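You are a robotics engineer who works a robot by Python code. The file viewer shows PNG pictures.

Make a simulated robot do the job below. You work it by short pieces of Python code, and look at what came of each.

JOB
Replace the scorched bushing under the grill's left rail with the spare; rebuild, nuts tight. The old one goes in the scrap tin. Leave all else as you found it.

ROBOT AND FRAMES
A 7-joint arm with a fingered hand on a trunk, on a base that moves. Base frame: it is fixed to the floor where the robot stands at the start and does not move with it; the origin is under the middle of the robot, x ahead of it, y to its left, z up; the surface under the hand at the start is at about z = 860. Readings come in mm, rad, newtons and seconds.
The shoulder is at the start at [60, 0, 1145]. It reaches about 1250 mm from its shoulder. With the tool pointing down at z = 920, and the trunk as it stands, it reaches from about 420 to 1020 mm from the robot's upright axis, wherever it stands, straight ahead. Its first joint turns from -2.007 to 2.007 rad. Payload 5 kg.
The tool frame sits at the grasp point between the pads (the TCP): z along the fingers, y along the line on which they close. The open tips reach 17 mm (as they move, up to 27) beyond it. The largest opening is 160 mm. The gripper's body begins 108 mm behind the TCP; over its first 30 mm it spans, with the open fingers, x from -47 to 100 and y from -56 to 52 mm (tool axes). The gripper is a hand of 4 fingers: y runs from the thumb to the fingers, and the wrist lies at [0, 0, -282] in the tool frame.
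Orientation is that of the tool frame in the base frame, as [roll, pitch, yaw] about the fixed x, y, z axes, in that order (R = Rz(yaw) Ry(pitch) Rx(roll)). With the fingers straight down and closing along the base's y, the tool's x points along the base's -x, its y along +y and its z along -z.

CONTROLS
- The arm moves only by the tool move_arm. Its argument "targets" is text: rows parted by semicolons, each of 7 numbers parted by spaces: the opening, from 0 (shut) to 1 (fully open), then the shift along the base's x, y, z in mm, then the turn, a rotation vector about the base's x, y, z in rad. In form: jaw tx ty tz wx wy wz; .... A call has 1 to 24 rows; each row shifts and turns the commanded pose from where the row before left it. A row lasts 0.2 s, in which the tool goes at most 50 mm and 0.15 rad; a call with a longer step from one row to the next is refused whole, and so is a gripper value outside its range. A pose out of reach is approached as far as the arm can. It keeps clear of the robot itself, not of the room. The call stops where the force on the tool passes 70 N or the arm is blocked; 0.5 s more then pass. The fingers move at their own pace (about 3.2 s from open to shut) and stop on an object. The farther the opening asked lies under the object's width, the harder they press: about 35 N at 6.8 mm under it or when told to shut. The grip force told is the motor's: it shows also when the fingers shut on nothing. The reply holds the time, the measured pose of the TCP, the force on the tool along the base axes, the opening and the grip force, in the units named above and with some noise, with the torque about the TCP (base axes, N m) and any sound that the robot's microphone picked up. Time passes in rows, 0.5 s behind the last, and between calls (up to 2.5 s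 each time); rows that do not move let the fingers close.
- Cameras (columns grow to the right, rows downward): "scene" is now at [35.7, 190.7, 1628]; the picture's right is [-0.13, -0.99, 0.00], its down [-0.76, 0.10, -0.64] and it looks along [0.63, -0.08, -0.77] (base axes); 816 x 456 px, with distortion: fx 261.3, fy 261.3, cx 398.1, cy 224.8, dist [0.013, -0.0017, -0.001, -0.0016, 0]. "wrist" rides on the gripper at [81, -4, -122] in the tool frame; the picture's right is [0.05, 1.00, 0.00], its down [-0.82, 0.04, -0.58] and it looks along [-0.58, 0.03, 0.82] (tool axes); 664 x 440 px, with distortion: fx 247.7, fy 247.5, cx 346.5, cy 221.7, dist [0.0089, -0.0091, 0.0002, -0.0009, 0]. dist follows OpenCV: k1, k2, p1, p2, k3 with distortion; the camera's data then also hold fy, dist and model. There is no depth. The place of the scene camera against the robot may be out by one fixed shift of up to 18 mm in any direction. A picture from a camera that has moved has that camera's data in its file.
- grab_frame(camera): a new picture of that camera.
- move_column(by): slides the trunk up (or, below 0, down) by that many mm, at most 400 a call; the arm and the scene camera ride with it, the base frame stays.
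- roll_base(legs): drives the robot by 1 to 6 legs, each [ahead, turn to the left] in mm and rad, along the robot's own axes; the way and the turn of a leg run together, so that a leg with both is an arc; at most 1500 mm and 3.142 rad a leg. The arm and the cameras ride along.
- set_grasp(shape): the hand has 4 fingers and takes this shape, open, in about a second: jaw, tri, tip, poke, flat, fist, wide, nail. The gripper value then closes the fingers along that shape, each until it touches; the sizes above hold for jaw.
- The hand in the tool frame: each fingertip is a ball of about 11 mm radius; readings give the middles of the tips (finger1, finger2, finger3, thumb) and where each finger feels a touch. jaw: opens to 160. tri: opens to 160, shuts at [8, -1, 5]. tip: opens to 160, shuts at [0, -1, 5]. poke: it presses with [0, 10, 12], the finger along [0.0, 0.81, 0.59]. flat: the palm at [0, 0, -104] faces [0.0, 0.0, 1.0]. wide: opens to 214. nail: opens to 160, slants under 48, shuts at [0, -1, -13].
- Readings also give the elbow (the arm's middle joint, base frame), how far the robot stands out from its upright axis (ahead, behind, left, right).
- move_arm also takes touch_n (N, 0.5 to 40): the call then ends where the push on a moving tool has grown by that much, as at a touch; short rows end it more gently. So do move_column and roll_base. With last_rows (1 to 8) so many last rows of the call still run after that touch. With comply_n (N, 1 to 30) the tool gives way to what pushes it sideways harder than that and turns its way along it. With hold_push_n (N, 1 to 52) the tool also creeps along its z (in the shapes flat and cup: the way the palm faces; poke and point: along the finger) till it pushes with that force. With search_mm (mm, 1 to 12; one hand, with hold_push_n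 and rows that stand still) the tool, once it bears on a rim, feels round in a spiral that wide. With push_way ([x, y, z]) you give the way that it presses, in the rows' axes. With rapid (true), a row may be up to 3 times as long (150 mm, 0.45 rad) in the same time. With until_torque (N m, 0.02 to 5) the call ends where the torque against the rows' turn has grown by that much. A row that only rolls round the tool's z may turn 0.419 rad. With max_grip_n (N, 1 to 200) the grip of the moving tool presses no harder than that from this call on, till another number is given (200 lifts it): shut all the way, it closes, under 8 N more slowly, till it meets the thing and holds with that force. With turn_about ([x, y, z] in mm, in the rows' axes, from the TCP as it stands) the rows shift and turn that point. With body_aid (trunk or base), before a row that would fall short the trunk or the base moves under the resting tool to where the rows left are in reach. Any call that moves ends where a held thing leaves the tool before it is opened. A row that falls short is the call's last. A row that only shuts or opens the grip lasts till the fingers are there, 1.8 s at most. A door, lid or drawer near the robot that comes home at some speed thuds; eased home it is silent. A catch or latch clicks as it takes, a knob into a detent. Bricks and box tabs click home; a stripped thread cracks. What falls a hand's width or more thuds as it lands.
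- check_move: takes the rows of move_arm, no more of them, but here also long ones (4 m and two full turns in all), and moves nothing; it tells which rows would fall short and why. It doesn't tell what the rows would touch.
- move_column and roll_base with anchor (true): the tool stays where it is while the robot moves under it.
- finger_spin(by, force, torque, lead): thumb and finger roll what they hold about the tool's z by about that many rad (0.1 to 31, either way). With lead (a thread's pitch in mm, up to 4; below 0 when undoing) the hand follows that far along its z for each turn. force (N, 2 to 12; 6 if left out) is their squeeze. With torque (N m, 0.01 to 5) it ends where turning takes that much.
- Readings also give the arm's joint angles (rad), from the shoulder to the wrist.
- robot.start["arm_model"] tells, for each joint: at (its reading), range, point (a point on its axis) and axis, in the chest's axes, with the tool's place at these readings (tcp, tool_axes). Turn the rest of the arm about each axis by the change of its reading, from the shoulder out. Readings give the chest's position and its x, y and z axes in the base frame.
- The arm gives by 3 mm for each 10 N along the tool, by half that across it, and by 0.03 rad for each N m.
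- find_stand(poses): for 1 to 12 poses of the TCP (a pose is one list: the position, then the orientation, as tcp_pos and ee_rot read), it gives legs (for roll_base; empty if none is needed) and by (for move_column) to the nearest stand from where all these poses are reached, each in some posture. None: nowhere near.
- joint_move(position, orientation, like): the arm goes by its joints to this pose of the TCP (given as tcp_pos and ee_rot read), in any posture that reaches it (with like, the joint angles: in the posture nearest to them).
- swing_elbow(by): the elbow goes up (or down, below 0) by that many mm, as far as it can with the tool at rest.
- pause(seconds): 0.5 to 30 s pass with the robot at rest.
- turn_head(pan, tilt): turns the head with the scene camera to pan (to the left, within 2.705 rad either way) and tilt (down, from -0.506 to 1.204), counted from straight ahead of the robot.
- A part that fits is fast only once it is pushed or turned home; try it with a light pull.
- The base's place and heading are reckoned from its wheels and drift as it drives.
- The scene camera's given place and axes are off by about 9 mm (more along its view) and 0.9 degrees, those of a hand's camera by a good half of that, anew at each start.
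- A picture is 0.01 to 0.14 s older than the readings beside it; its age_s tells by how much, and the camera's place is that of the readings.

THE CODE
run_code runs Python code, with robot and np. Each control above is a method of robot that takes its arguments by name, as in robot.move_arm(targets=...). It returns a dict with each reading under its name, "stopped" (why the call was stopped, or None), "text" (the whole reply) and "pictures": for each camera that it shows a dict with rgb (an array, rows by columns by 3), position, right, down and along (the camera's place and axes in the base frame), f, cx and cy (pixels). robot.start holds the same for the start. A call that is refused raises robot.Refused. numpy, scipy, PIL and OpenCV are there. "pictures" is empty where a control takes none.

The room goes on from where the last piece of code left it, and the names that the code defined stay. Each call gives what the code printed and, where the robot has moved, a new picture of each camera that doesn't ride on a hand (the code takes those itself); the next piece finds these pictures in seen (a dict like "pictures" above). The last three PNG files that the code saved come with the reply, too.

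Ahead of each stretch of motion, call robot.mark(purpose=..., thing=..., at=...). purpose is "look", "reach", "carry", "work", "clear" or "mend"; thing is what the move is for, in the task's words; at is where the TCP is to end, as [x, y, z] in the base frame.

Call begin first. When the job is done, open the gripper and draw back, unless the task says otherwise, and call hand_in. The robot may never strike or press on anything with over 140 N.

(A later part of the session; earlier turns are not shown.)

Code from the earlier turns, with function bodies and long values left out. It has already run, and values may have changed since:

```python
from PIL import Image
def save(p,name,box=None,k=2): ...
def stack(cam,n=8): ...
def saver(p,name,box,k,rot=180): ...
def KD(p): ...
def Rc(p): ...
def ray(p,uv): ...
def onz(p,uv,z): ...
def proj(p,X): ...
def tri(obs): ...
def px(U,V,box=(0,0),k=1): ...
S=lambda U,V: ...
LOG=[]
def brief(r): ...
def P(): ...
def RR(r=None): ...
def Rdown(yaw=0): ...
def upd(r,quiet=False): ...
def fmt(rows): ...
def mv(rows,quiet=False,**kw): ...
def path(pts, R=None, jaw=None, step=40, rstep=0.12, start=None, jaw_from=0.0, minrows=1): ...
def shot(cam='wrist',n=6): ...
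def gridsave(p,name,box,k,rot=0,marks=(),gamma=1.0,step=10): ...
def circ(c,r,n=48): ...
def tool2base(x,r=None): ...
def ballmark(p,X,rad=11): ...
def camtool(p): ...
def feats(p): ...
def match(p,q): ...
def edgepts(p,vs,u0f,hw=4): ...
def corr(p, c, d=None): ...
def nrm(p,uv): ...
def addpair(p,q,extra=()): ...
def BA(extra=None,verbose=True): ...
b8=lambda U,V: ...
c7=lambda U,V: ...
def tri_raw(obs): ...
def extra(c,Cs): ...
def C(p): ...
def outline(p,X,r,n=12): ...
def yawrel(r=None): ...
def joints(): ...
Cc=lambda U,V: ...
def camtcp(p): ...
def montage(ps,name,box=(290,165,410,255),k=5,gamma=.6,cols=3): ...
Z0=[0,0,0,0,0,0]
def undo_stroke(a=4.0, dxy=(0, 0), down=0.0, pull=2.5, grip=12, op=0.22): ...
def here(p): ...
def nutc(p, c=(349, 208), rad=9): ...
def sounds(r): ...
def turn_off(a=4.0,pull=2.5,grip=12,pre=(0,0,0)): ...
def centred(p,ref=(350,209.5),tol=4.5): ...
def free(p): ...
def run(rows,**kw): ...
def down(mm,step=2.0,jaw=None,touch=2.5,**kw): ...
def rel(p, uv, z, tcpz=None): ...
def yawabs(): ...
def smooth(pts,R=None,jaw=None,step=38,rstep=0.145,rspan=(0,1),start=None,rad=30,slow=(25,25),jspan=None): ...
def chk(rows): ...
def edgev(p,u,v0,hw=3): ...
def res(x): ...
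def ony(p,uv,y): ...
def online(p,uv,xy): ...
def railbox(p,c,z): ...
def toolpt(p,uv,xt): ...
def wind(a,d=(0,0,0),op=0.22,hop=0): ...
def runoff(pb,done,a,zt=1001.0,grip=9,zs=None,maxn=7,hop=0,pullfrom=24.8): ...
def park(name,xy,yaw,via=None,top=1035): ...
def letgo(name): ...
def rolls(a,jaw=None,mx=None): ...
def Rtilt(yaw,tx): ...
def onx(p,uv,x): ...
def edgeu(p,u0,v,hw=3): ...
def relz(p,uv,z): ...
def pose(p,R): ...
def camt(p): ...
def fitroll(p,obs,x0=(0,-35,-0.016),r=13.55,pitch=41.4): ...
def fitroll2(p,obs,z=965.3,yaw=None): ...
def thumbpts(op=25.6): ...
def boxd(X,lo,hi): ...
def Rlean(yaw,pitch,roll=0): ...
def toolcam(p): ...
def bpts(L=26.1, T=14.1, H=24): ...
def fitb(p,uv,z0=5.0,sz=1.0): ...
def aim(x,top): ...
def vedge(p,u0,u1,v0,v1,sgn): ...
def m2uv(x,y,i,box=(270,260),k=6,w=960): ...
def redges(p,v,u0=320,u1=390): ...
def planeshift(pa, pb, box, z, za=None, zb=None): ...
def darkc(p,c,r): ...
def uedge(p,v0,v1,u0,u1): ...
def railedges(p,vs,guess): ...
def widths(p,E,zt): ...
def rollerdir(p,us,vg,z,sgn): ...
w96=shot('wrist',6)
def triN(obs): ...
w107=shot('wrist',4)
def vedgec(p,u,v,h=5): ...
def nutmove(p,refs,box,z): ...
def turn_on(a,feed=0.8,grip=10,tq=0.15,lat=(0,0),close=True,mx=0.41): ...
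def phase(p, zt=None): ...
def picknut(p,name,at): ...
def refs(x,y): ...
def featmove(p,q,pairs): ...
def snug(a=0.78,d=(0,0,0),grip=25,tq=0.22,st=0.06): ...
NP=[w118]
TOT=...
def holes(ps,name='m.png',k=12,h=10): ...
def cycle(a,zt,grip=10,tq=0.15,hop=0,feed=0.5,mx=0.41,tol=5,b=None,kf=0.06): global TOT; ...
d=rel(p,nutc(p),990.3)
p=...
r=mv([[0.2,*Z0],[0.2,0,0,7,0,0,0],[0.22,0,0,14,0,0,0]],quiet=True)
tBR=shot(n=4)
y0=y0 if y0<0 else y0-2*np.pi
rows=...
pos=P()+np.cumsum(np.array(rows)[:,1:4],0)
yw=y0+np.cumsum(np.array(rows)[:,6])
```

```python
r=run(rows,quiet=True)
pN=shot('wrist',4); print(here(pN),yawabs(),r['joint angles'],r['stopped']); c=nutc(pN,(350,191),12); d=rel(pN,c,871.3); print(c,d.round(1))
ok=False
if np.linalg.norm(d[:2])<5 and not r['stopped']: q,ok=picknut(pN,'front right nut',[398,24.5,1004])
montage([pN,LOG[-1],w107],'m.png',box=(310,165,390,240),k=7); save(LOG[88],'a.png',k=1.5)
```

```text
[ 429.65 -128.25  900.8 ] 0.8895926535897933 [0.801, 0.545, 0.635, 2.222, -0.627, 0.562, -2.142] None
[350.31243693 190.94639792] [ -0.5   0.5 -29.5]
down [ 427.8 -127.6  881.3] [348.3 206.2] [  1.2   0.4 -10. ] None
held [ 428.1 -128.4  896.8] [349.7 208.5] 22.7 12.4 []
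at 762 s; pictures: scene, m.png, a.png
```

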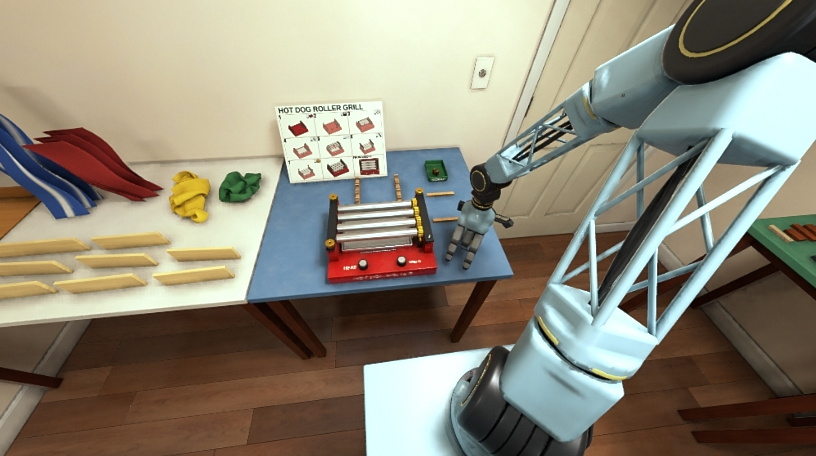

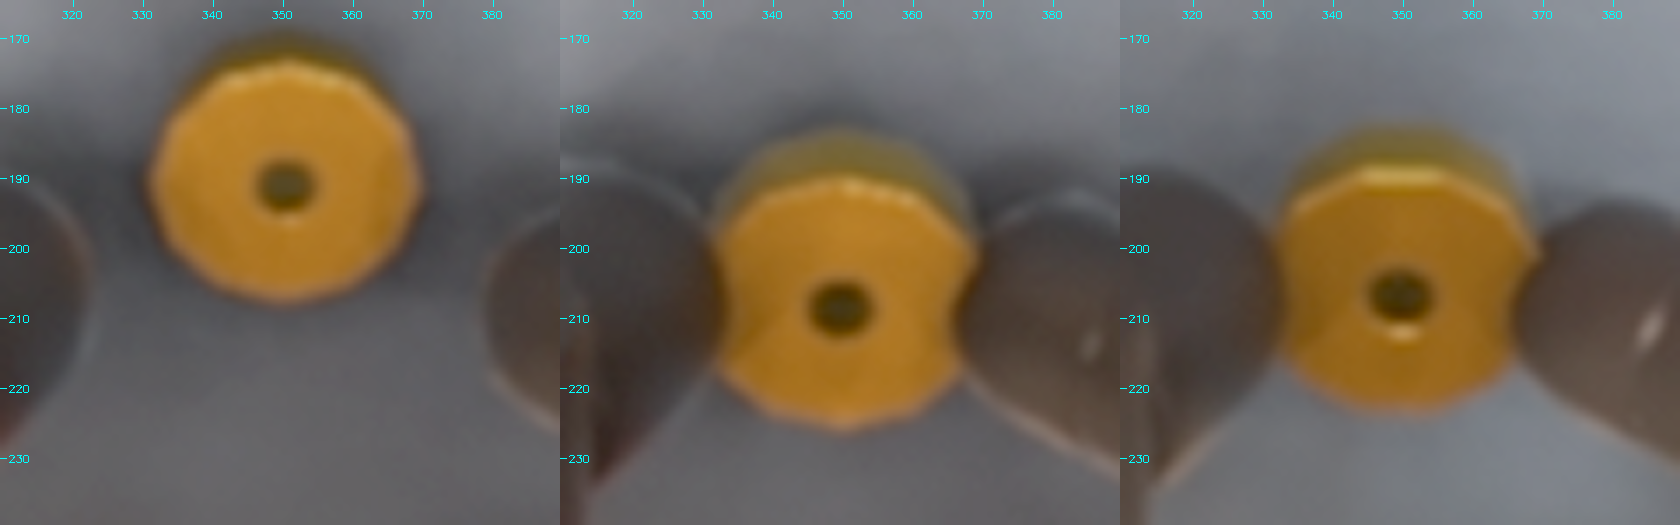

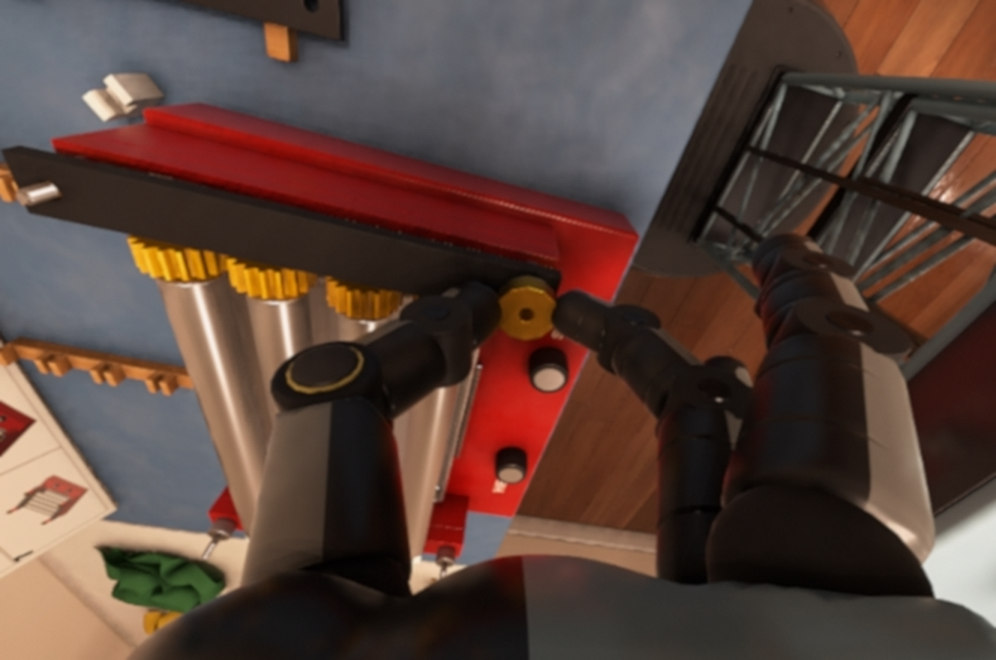

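```python
rows=smooth([[427,-122,1020],[398.8,25,1045],[398.8,25,1015]],R=1.75,rspan=(0.1,0.9),rad=50,step=38)
if chk(rows): r=mv(rows,quiet=True); print(r['joint angles'],r["joints allow a turn about the tool's z of"],r['ee_rot'])
w119=shot('wrist',8); print(here(w119),yawabs(),nutc(w119)); montage([w119,LOG[90]],'m.png',box=(300,130,440,240),k=6,gamma=.7)
print(nutmove(w119,(88,90,92),(325,362,-8,28),903))
print(nutmove(w119,(88,90,92),(375,400,-2,16),957))
```

```text
10 rows: every row is in reach
[0.946, 0.401, 1.152, 2.279, -0.553, 0.773, -2.717] [6.283, -0.873] [3.14, -0.011, -1.396]
[ 400.35   24.4  1011.7 ] 1.7455926535897934 [350.13026385 208.24236797]
  ref 88 [-2.1  1.3] 0.88
  ref 90 [-2.8  2.1] 0.85
  ref 92 [-1.3  1.4] 0.88
[-2.06263359  1.61475395]
  ref 88 [-1.6  1.3] 0.97
  ref 90 [-2.3  2.1] 0.98
  ref 92 [-2.3  1.9] 0.94
[-2.06263359  1.78142062]
at 765 s; pictures: scene, m.png
```

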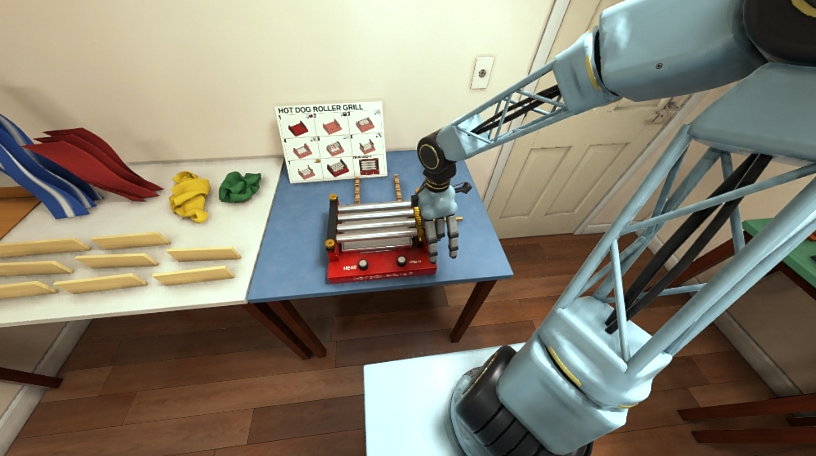

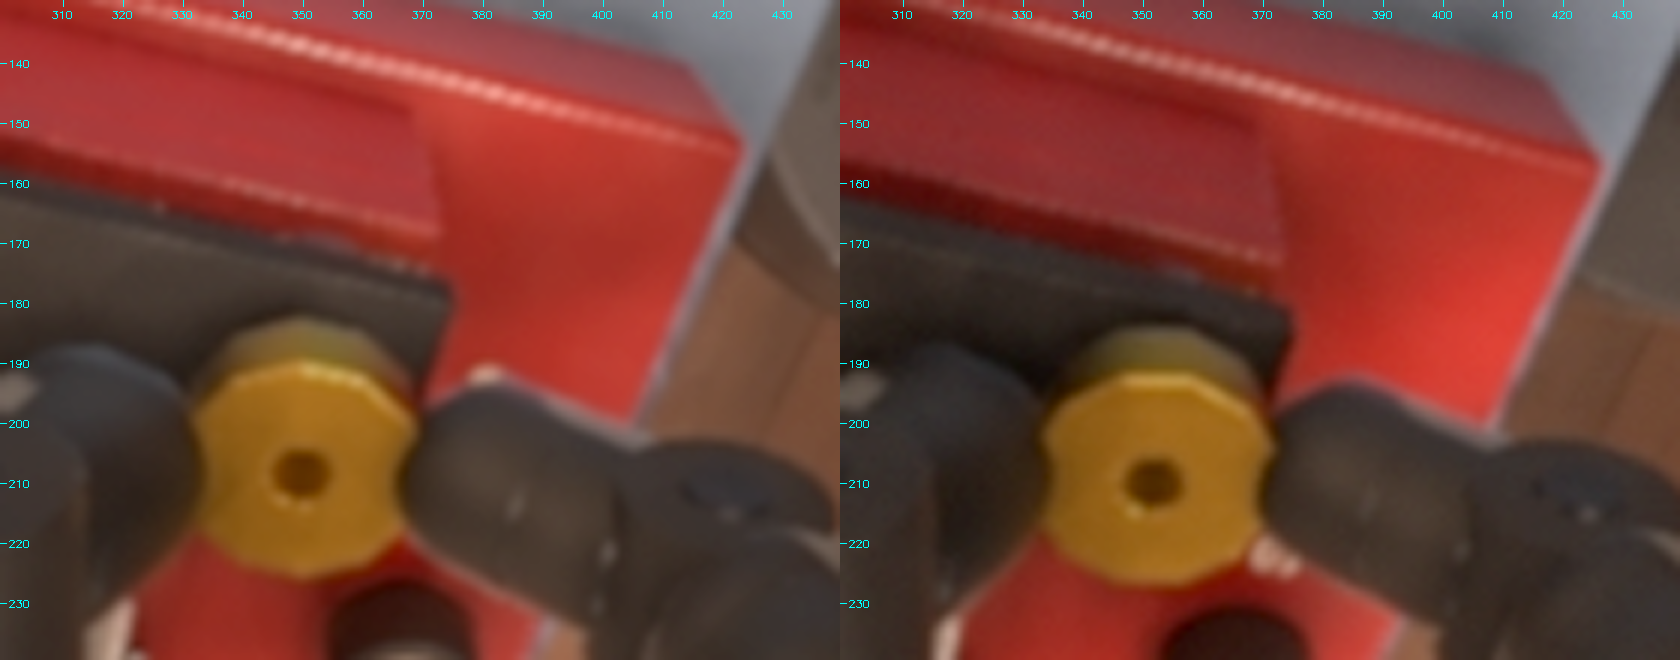

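```python
def railstud(p,uv,zt=7.7):
    c=rel(p,uv,977); return c[:2]+[13.2,12.8]-rel(p,nutc(p),here(p)[2]-zt)[:2]
print('rail-based',railstud(w119,(375,180.7)).round(1),'same measure in ref',railstud(LOG[90],(375.3,186),6.3).round(1))
print('stud in hole, front',rel(w96,(345.8,286),988).round(1),rel(w96,(346,277.8),977).round(1))
robot.mark(purpose='work',thing='front right nut (start it on its stud and screw it down)',at=[398.4,25.3,1000])
r=mv([[0,-1.3,0.5,-2,0,0.0,0]],touch_n=2,quiet=True)
w120=shot('wrist',8); print(here(w120),r['stopped'],r['contact_force']); m=nutmove(w120,(88,90,92),(375,400,-2,16),957); print(m)
montage([w120,LOG[90]],'m.png',box=(310,150,400,240),k=9,gamma=.7)
```

```text
rail-based [-2.9  2.3] same measure in ref [-0.   0.5]
stud in hole, front [-96.5  -0.1 -24.1] [-97.8  -0.2 -35.1]
[ 398.45   24.95 1011.  ] None [0.9, -1.2, -0.3]
  ref 88 [-0.7  1.8] 0.98
  ref 90 [-0.8  2.1] 0.98
  ref 92 [-0.4  0.8] 0.95
[-0.62994369  1.55848791]
at 765 s; pictures: scene, m.png
```

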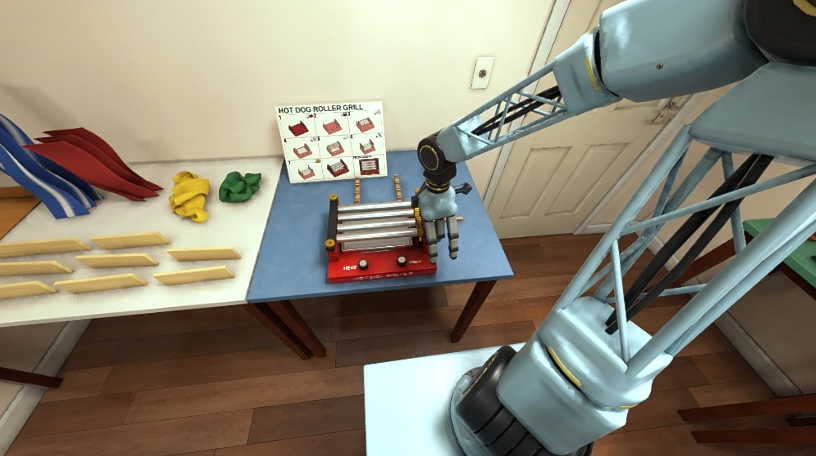

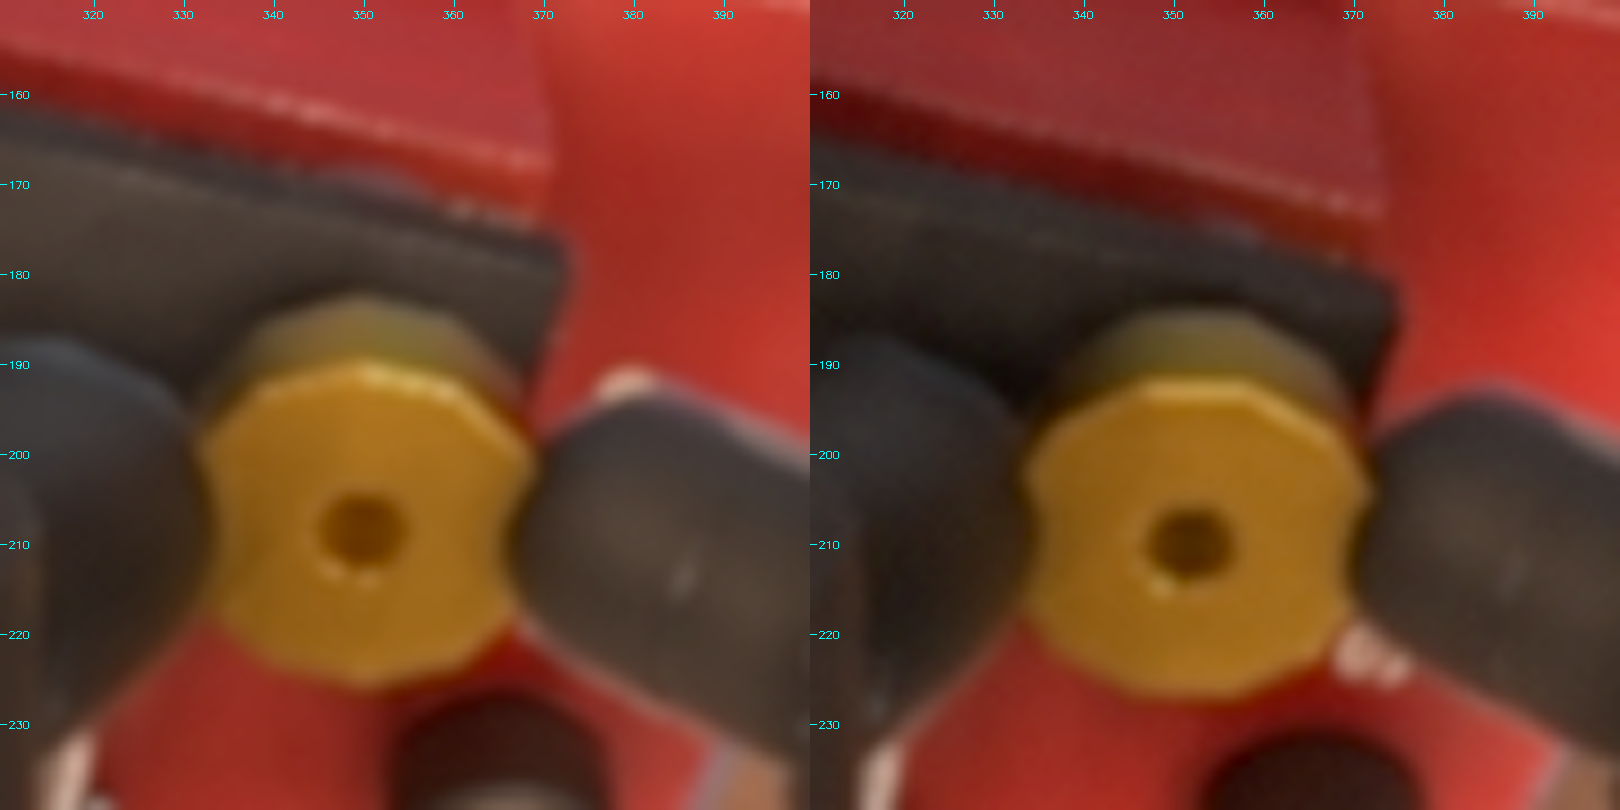

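```python
r=mv([[0,-0.4,0.8,-0.3,0,0,0]]+[[0,0,0,-1.2,0,0,0]]*9,touch_n=2)
w121=shot('wrist',6); print(here(w121),nutc(w121)); print(nutmove(w121,(88,90,92),(375,400,-2,16),957))
montage([w121,LOG[94]],'m.png',box=(310,150,400,240),k=9,gamma=.7)
```

```text
stopped=stopped in row 8: the force on the tool changed by as much as was asked; the commanded pose now lies on the row's line, as far along as the tool got | time=767.2 | tcp_pos=[397.5, 27.4, 1004.8] | ee_rot=[3.14, -0.011, -1.396] | contact_force=[1.3, -1.7, -0.1] | moment=[0.03, -0.03, 0.0] | finger_gap=22.3 | finger_force=11.8
    fingertips: [[30.1, 95.6, 5.0], [0.2, 19.0, 6.0], [-30.5, 95.0, 4.2], [-0.1, -23.3, 3.6]] ; touch: [-, [0.1, 11.8, 5.6], -, [-0.3, -13.0, 4.8]] ; joints allow a turn about the tool's z of: [6.283, -0.873]
[ 397.95   27.05 1004.45] [349.89950151 206.91892392]
  ref 88 [0.4 0.1] 0.96
  ref 90 [-0.2  1. ] 0.96
  ref 92 [0.2 0.2] 0.92
[0.12358498 0.42831942]
at 767 s; pictures: scene, m.png
```

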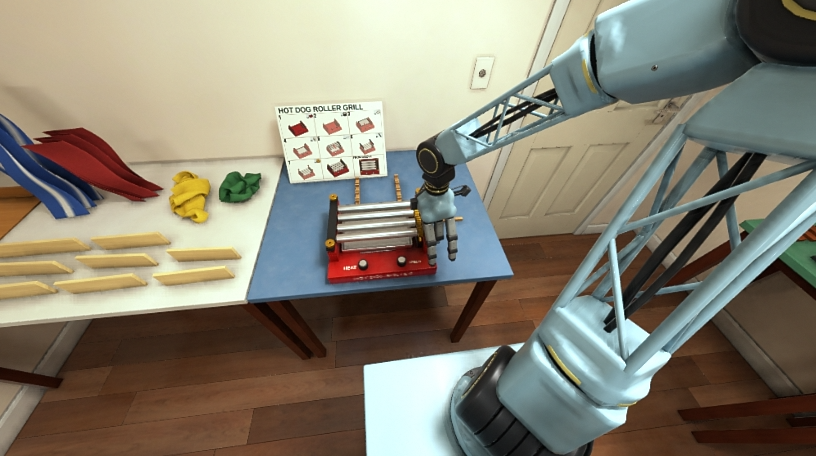

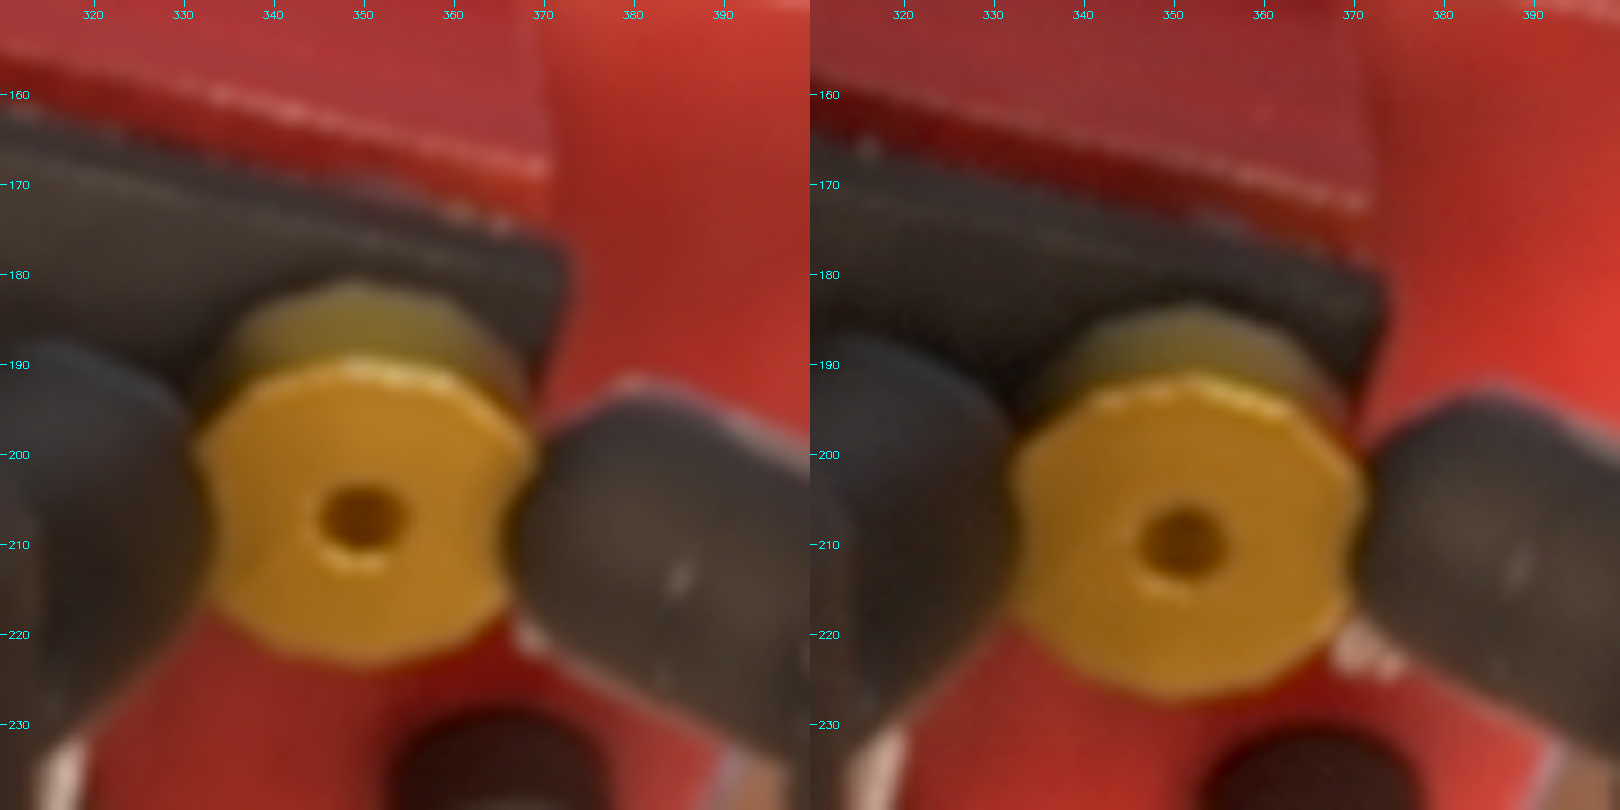

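```python
r=mv([[0,0.3,-0.9,0,0,0,0]]+[[0,0,0,-0.8,0,0,0]]*4,touch_n=2.8)
w122=shot('wrist',6); print(here(w122),nutc(w122))
montage([w122,LOG[94]],'m.png',box=(310,150,400,240),k=9,gamma=.7)
chk(rolls(-2.55,0))
```

```text
stopped=stopped in row 4: the force on the tool changed by as much as was asked; the commanded pose now lies on the row's line, as far along as the tool got | time=768.5 | tcp_pos=[398.7, 26.1, 1003.2] | ee_rot=[3.14, -0.011, -1.396] | contact_force=[0.8, 0.3, -1.4] | moment=[-0.01, 0.02, -0.02] | finger_gap=21.6 | finger_force=11.5
    fingertips: [[30.1, 95.6, 5.0], [0.9, 20.2, 5.7], [-30.5, 95.0, 4.2], [-0.1, -23.3, 3.6]] ; touch: [-, [0.1, 13.0, 6.0], -, [0.3, -13.2, 4.9]] ; joints allow a turn about the tool's z of: [6.283, -0.873]
[ 398.55   26.05 1003.85] [350.31942484 206.7408913 ]
7 rows: every row is in reach
at 769 s; pictures: scene, m.png
```

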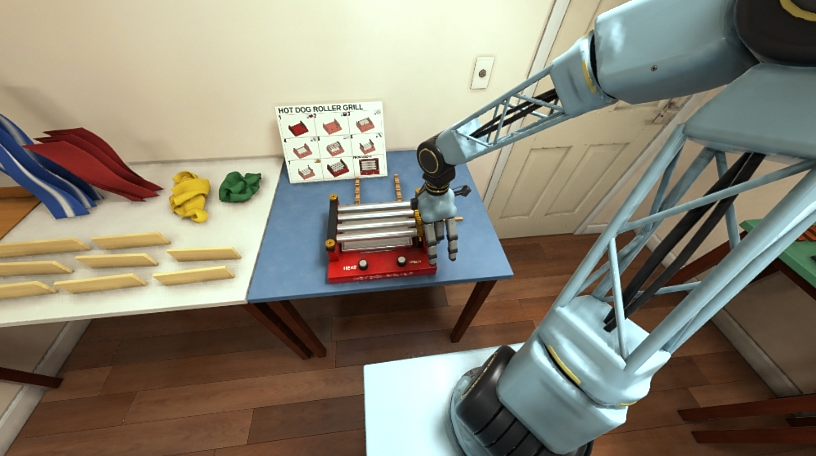

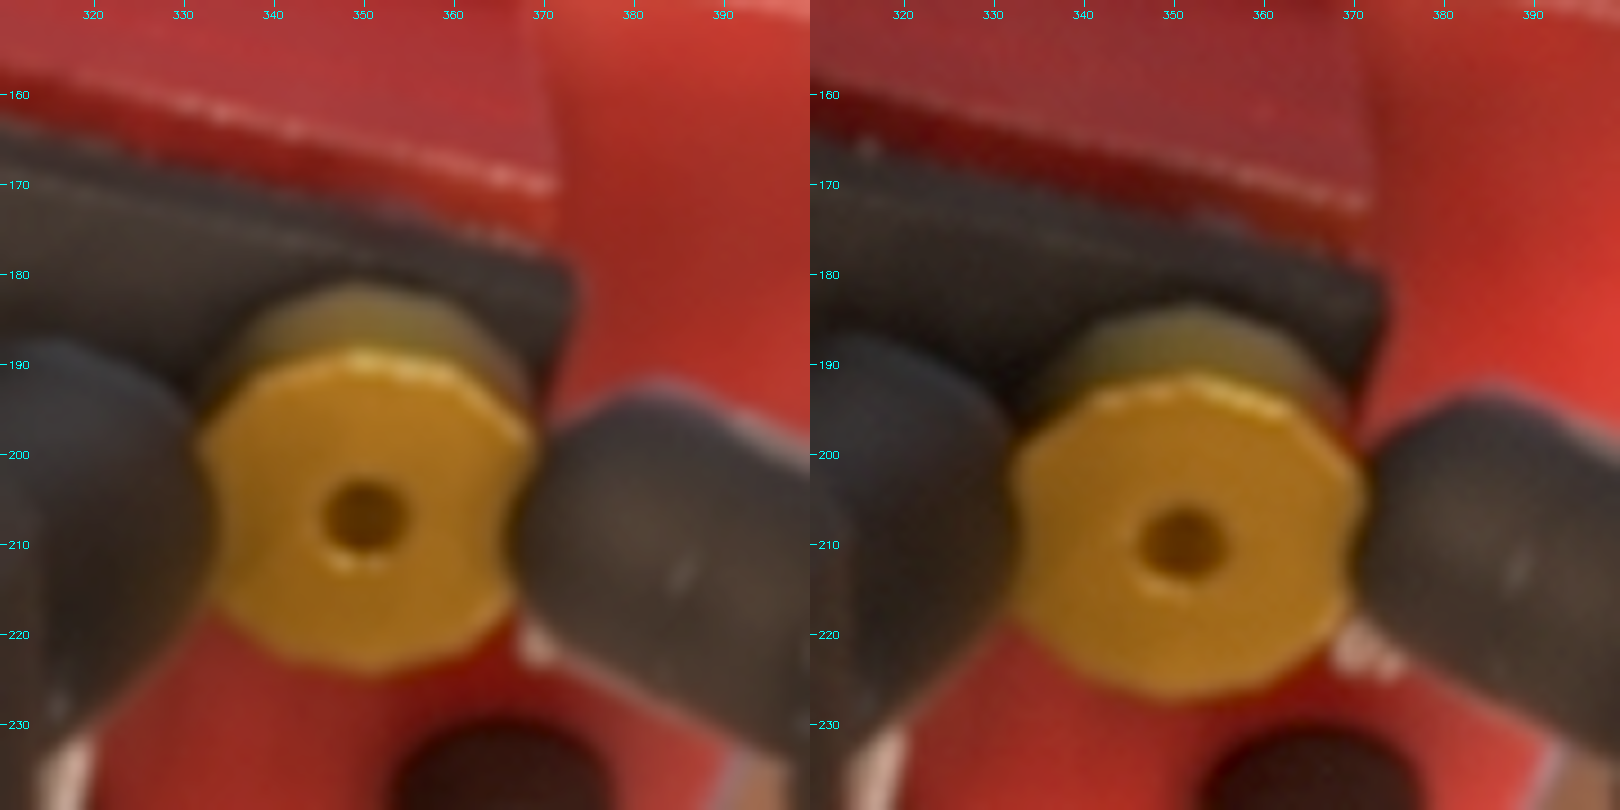

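```python
NP=[w122]; p=turn_on(2.55,feed=1.0,grip=12,close=False,tq=0.1,mx=0.35); NP.append(p); TOT=2.55
ok=not p['r']['stopped'] and p['r']['finger_gap']>15
for zt in (1001.8,1001.3,1000.8,1000.4):
    if not ok: break
    ok=cycle(2.55,zt,tq=0.08,hop=2,mx=0.35,feed=0.3)
montage(NP[-6:],'m.png',box=(310,175,390,240),k=7)
Image.fromarray(np.vstack([holes([LOG[i] for i in (95,91,87,83,79,75)]),holes([NP[1],NP[3],NP[5],NP[7],NP[9],NP[9]])])).save('m2.png') if len(NP)>9 else None
```

```text
turned: j7 -0.532 at [ 398.2   24.1 1004.8] f [3.1, -1.6, -4.6] M [-0.04, -0.04, 0.04] gap 20.7 12.3 nut [350.2 206.4] stop None []
  wound: yaw 1.75 j7 -2.737 at [ 398.6   24.8 1001.6] f [0.0, -0.3, -1.0] nut [351.6 208.7] stop None []
  turned: j7 -0.548 at [ 399.4   25.8 1001.6] f [2.9, -0.9, 0.3] M [0.01, -0.01, 0.02] gap 20.8 9.9 nut [349.3 208.6] stop None []
   total 5.1 yaw -0.81
  wound: yaw 1.75 j7 -2.751 at [ 398.    25.8 1002. ] f [-0.8, -0.6, 0.2] nut [350.4 207.5] stop None []
  turned: j7 -0.548 at [ 398.4   25.2 1002.3] f [1.3, -1.6, -0.4] M [0.01, -0.03, 0.03] gap 22.0 10.1 nut [349.7 208.4] stop None []
   total 7.7 yaw -0.81
  wound: yaw 1.75 j7 -2.754 at [ 398.5   26.  1000.6] f [0.2, 0.4, 0.2] nut [350.1 208.2] stop None []
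  turned: j7 -0.548 at [399.4  25.4 999.8] f [1.8, -0.9, -0.4] M [-0.01, 0.0, 0.04] gap 22.7 10.0 nut [349.8 209.5] stop None []
   total 10.2 yaw -0.81
  wound: yaw 1.75 j7 -2.766 at [ 398.6   25.  1000.8] f [-0.2, -0.1, -0.4] nut [351.4 209.1] stop None []
  turned: j7 -0.552 at [ 397.5   25.3 1000.4] f [2.8, 0.2, -0.6] M [0.03, -0.02, 0.01] gap 22.4 9.3 nut [349.9 209.3] stop None []
   total 12.8 yaw -0.82
at 796 s; pictures: scene, m.png, m2.png
```

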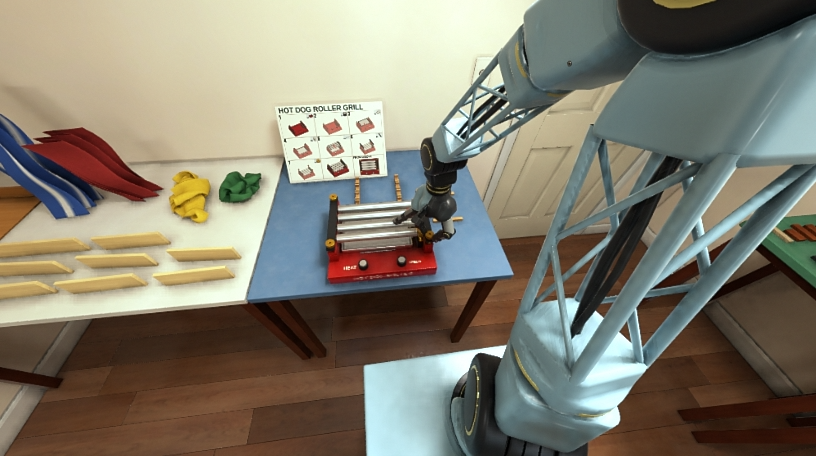

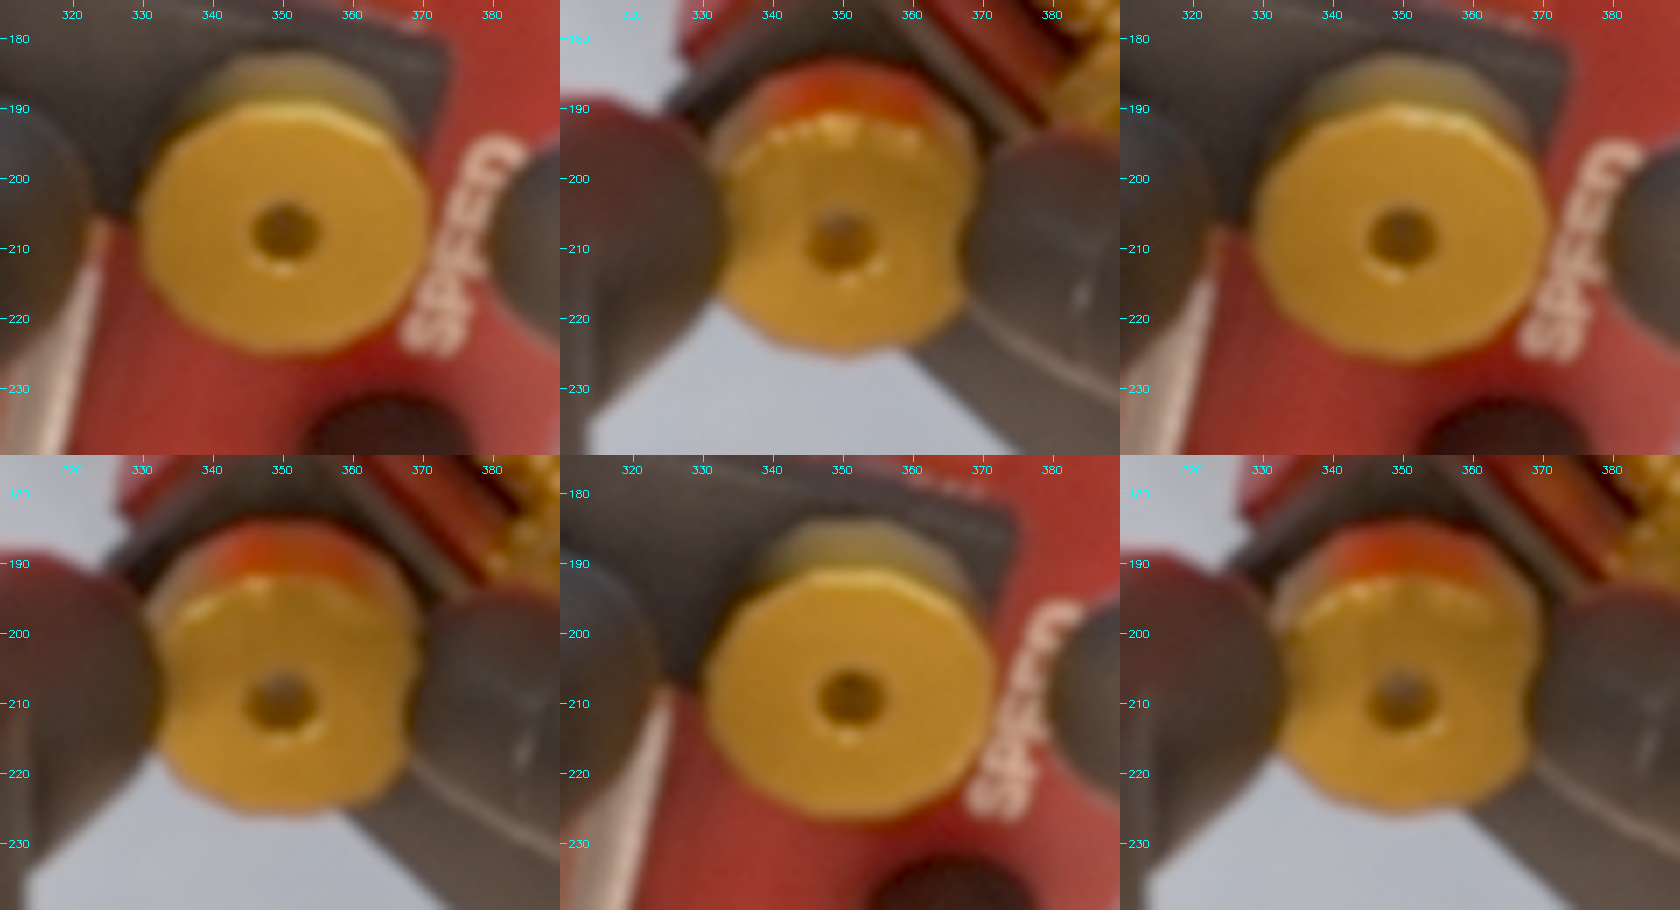

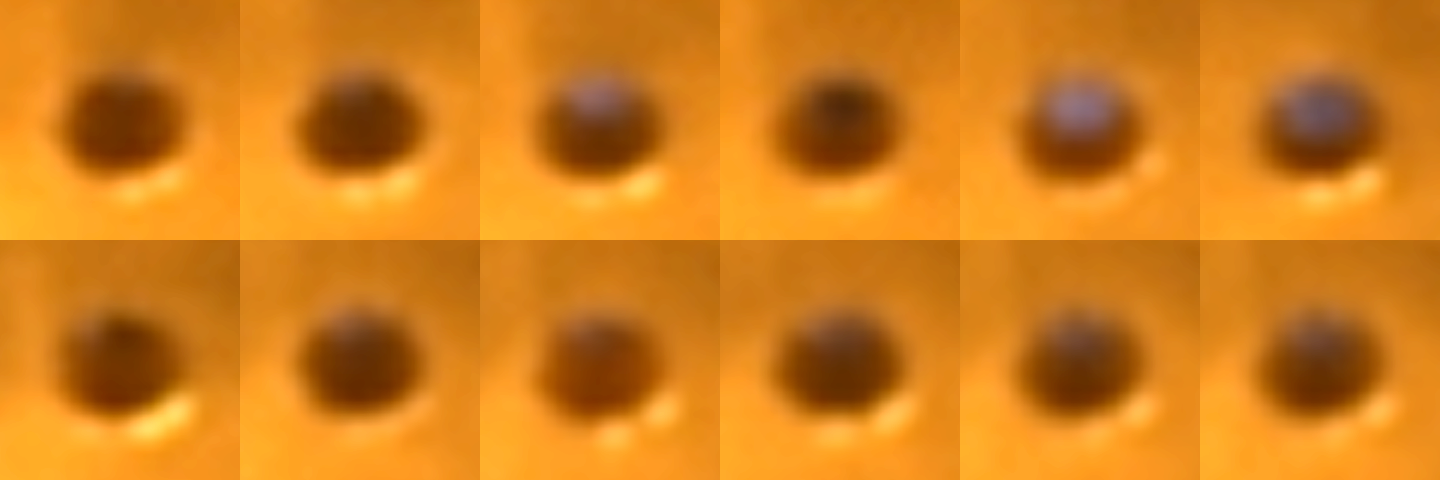

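```python
for zt,tq in ((1000.1,.07),(999.8,.07),(999.6,.06),(999.4,.05),(999.3,.045),(999.2,.045)):
    ok=cycle(2.55,zt,grip=10 if tq>.055 else 12,tq=tq,hop=2,mx=0.35 if tq>.046 else 0.25,feed=0.2)
    if not ok: break
montage(NP[-6:],'m.png',box=(310,175,390,240),k=7)
```

```text
wound: yaw 1.75 j7 -2.789 at [ 398.9   25.2 1001. ] f [0.0, 0.0, -0.5] nut [351.2 206.4] stop None []
  turned: j7 -0.565 at [ 399.    25.5 1000.4] f [2.4, 1.3, 1.3] M [0.01, 0.02, 0.04] gap 21.5 10.0 nut [349.8 208.2] stop None []
   total 15.4 yaw -0.82
  wound: yaw 1.75 j7 -2.787 at [ 399.1   25.4 1000.3] f [-0.6, 0.3, -0.6] nut [350.9 207.7] stop None []
  turned: j7 -0.565 at [398.4  24.6 999.3] f [3.0, -0.5, 0.1] M [0.0, -0.04, 0.02] gap 22.3 9.2 nut [349.8 208.7] stop None []
   total 17.9 yaw -0.82
  wound: yaw 1.74 j7 -2.8 at [ 398.8   25.2 1000.3] f [-0.1, 0.4, 0.7] nut [351.2 207.4] stop None []
  turned: j7 -0.569 at [ 399.2   25.6 1000.2] f [2.3, -1.3, -1.2] M [-0.01, 0.04, 0.05] gap 23.4 10.0 nut [349.2 206.7] stop None []
   total 20.5 yaw -0.81
  wound: yaw 1.74 j7 -2.808 at [400.2  25.8 999.6] f [0.6, 0.9, 0.1] nut [351.9 207.5] stop None []
  turned: j7 -0.579 at [398.   24.8 999.2] f [2.9, -0.2, 0.1] M [0.03, -0.01, 0.05] gap 21.7 12.4 nut [350.5 208.1] stop None []
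   total 23.0 yaw -0.82
  wound: yaw 1.74 j7 -2.8 at [399.5  26.2 999.8] f [0.0, 0.3, -0.4] nut [352.1 205.9] stop None []
  turned: j7 -0.574 at [399.4  24.8 999.4] f [-0.7, -2.1, 0.0] M [-0.02, 0.03, 0.02] gap 22.2 12.2 nut [350.5 205.7] stop None []
   total 25.6 yaw -0.82
  wound: yaw 1.74 j7 -2.829 at [ 400.6   24.2 1001.8] f [0.4, 0.2, -0.3] nut [351.6 207.2] stop None []
  turned: j7 -0.581 at [ 398.    25.6 1000.6] f [-0.8, 0.4, 1.8] M [0.02, -0.02, 0.09] gap 21.5 11.8 nut [350.  206.3] stop stopped in row 13: the torque grew by the amount asked; the commanded pose is now the measured one []
   total 28.2 yaw -0.81
at 836 s; pictures: scene, m.png
```

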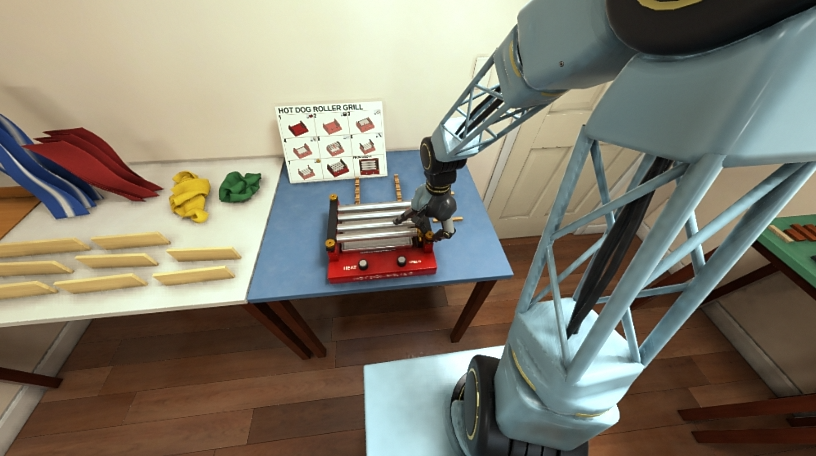

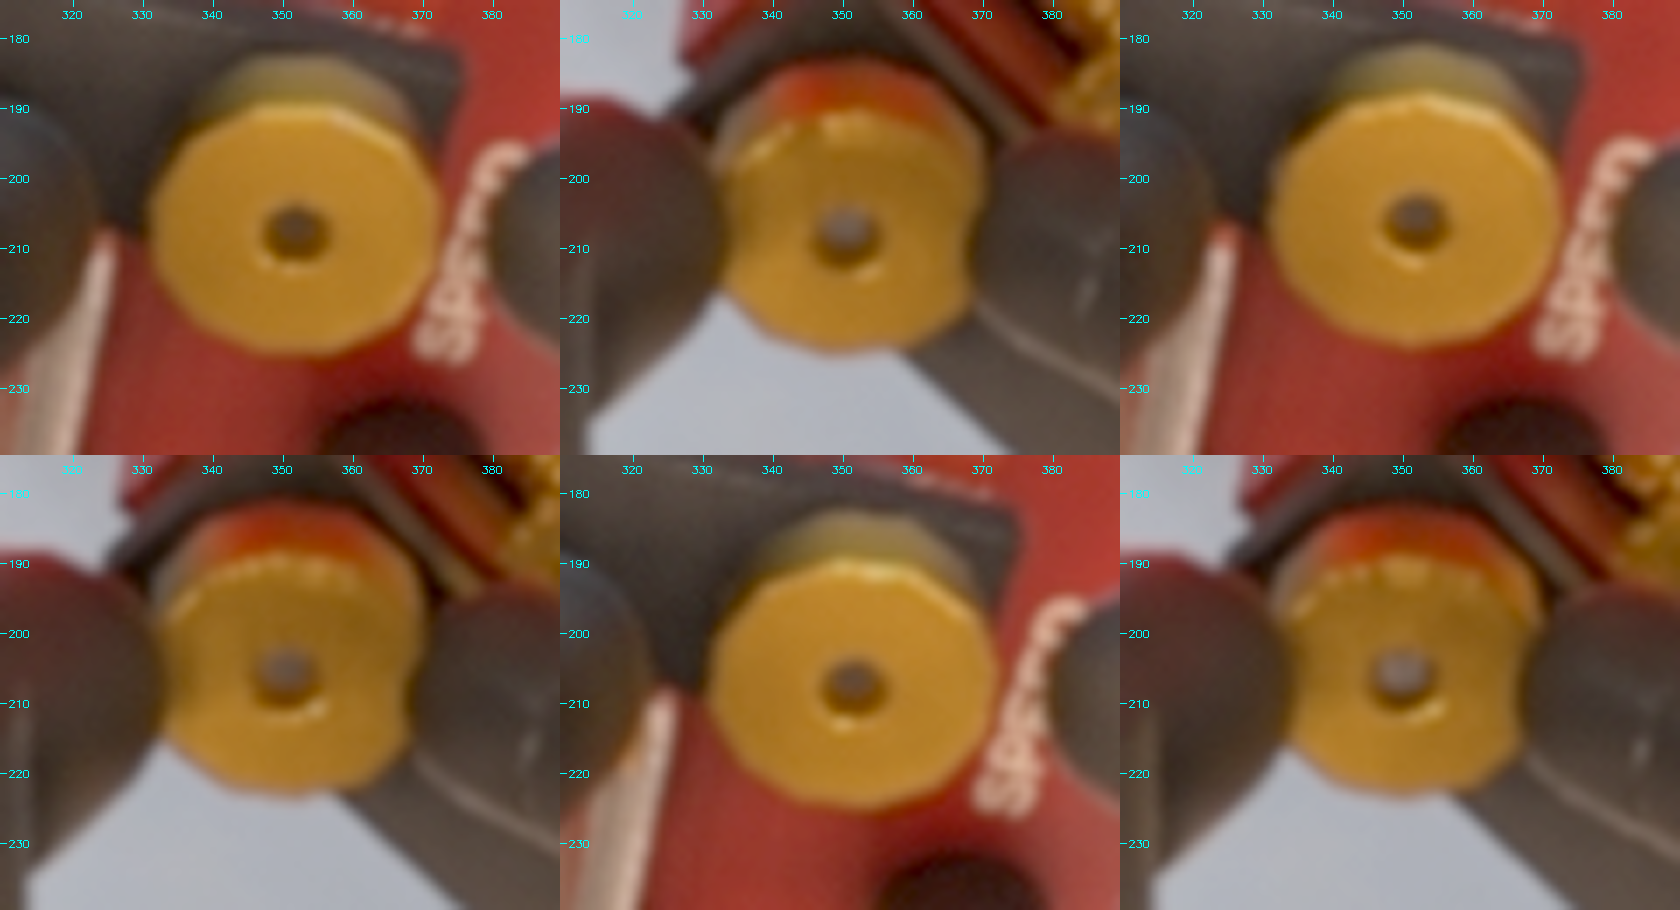

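```python
r=mv([[0.21,*Z0],[0.21,0.4,-0.1,0,0,0,0.14],[0.21,0,0,0,0,0,0.41],[0.21,0,0,0,0,0,0.41],[0.21,0.3,0,-1.5,0,0,0.14],[0.21,0,0,-2.3,0,0,0.14]],touch_n=3,quiet=True); p=shot(n=4); NP.append(p)
d=rel(p,nutc(p),990.3); print(here(p),nutc(p),yawabs(),d.round(1),r['stopped'],r['contact_force'],phase(p))
if not r['stopped'] and np.abs(d[:2]).max()<2.5:
    dd=RR().apply([0,(nutc(p)[0]-350.6)/1.6,0])*0.7
    p=snug(a=0.72,d=(dd[0],dd[1],np.clip(995.6-here(p)[2],-2,0)))
montage(NP[-2:]+[LOG[75]],'m.png',box=(310,175,390,240),k=7)
```

```text
[400.25  23.25 995.3 ] [353.01305211 209.96012232] 0.43259265358979315 [-0.4  2.3 -5. ] None [0.0, -0.2, 0.3] (-0.234, 0.14)
  grip 23.3 25.2 [-0.6, 0.1, -0.5] [0.06, 0.06, 0.07] [399.5, 25.4, 994.9]
  snug: turned 0.72 at [399.6  25.9 995.4] f [0.0, -2.8, -3.1] M [0.04, -0.03, 0.17] gap 22.5 25.1 nut [349.2 208.7] phase (-0.194, 0.12) -> (0.096, 0.13) stop None []
at 844 s; pictures: scene, m.png
```

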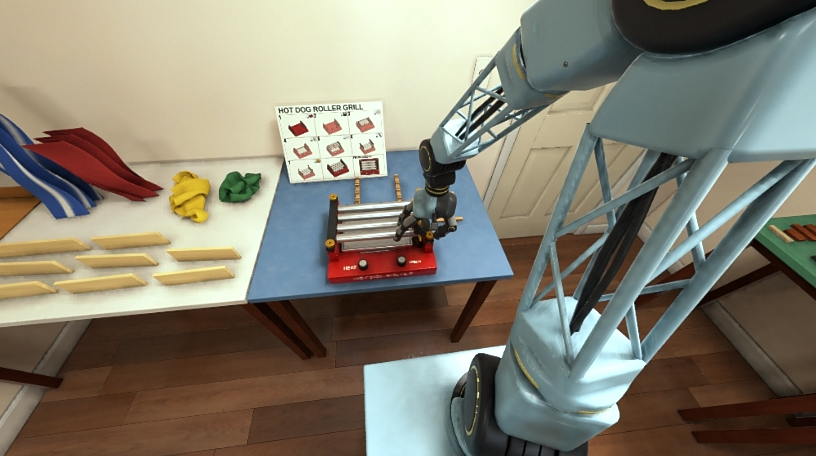

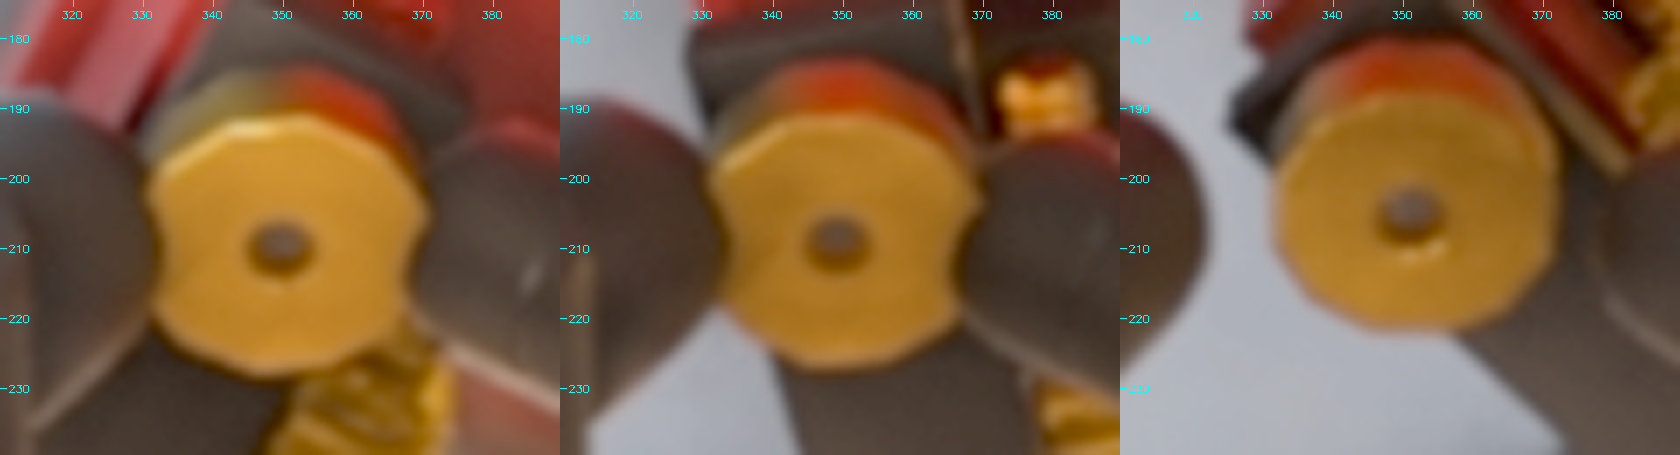

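```python
pa=shot(n=8); y0=yawabs()
r=mv([[0,0,0,0,0,0,-0.05]]*3,until_torque=0.15); pb=shot(n=8); NP+= [pa,pb]
print('turned',round(y0-yawabs(),3),'phase',phase(pa),phase(pb),nutc(pb),sounds(r))
montage([pa,pb],'m.png',box=(310,175,390,240),k=9)
```

```text
stopped=stopped in row 3: the torque grew by the amount asked; the commanded pose is now the measured one | time=845.3 | tcp_pos=[400.4, 26.2, 996.1] | ee_rot=[3.137, -0.011, 2.732] | contact_force=[-1.2, -1.9, -0.7] | moment=[0.11, -0.02, 0.25] | finger_gap=22.2 | finger_force=24.9
    fingertips: [[29.8, 93.9, 5.1], [-0.4, 18.5, 6.0], [-30.1, 94.2, 4.8], [-0.2, -23.2, 2.5]] ; touch: [-, [-2.4, 12.5, 8.1], -, [1.4, -14.1, 3.1]] ; joints allow a turn about the tool's z of: [5.236, -2.967]
turned 0.123 phase (0.096, 0.1) (0.09, 0.19) [349.44298275 209.41570325] []
at 845 s; pictures: scene, m.png
```

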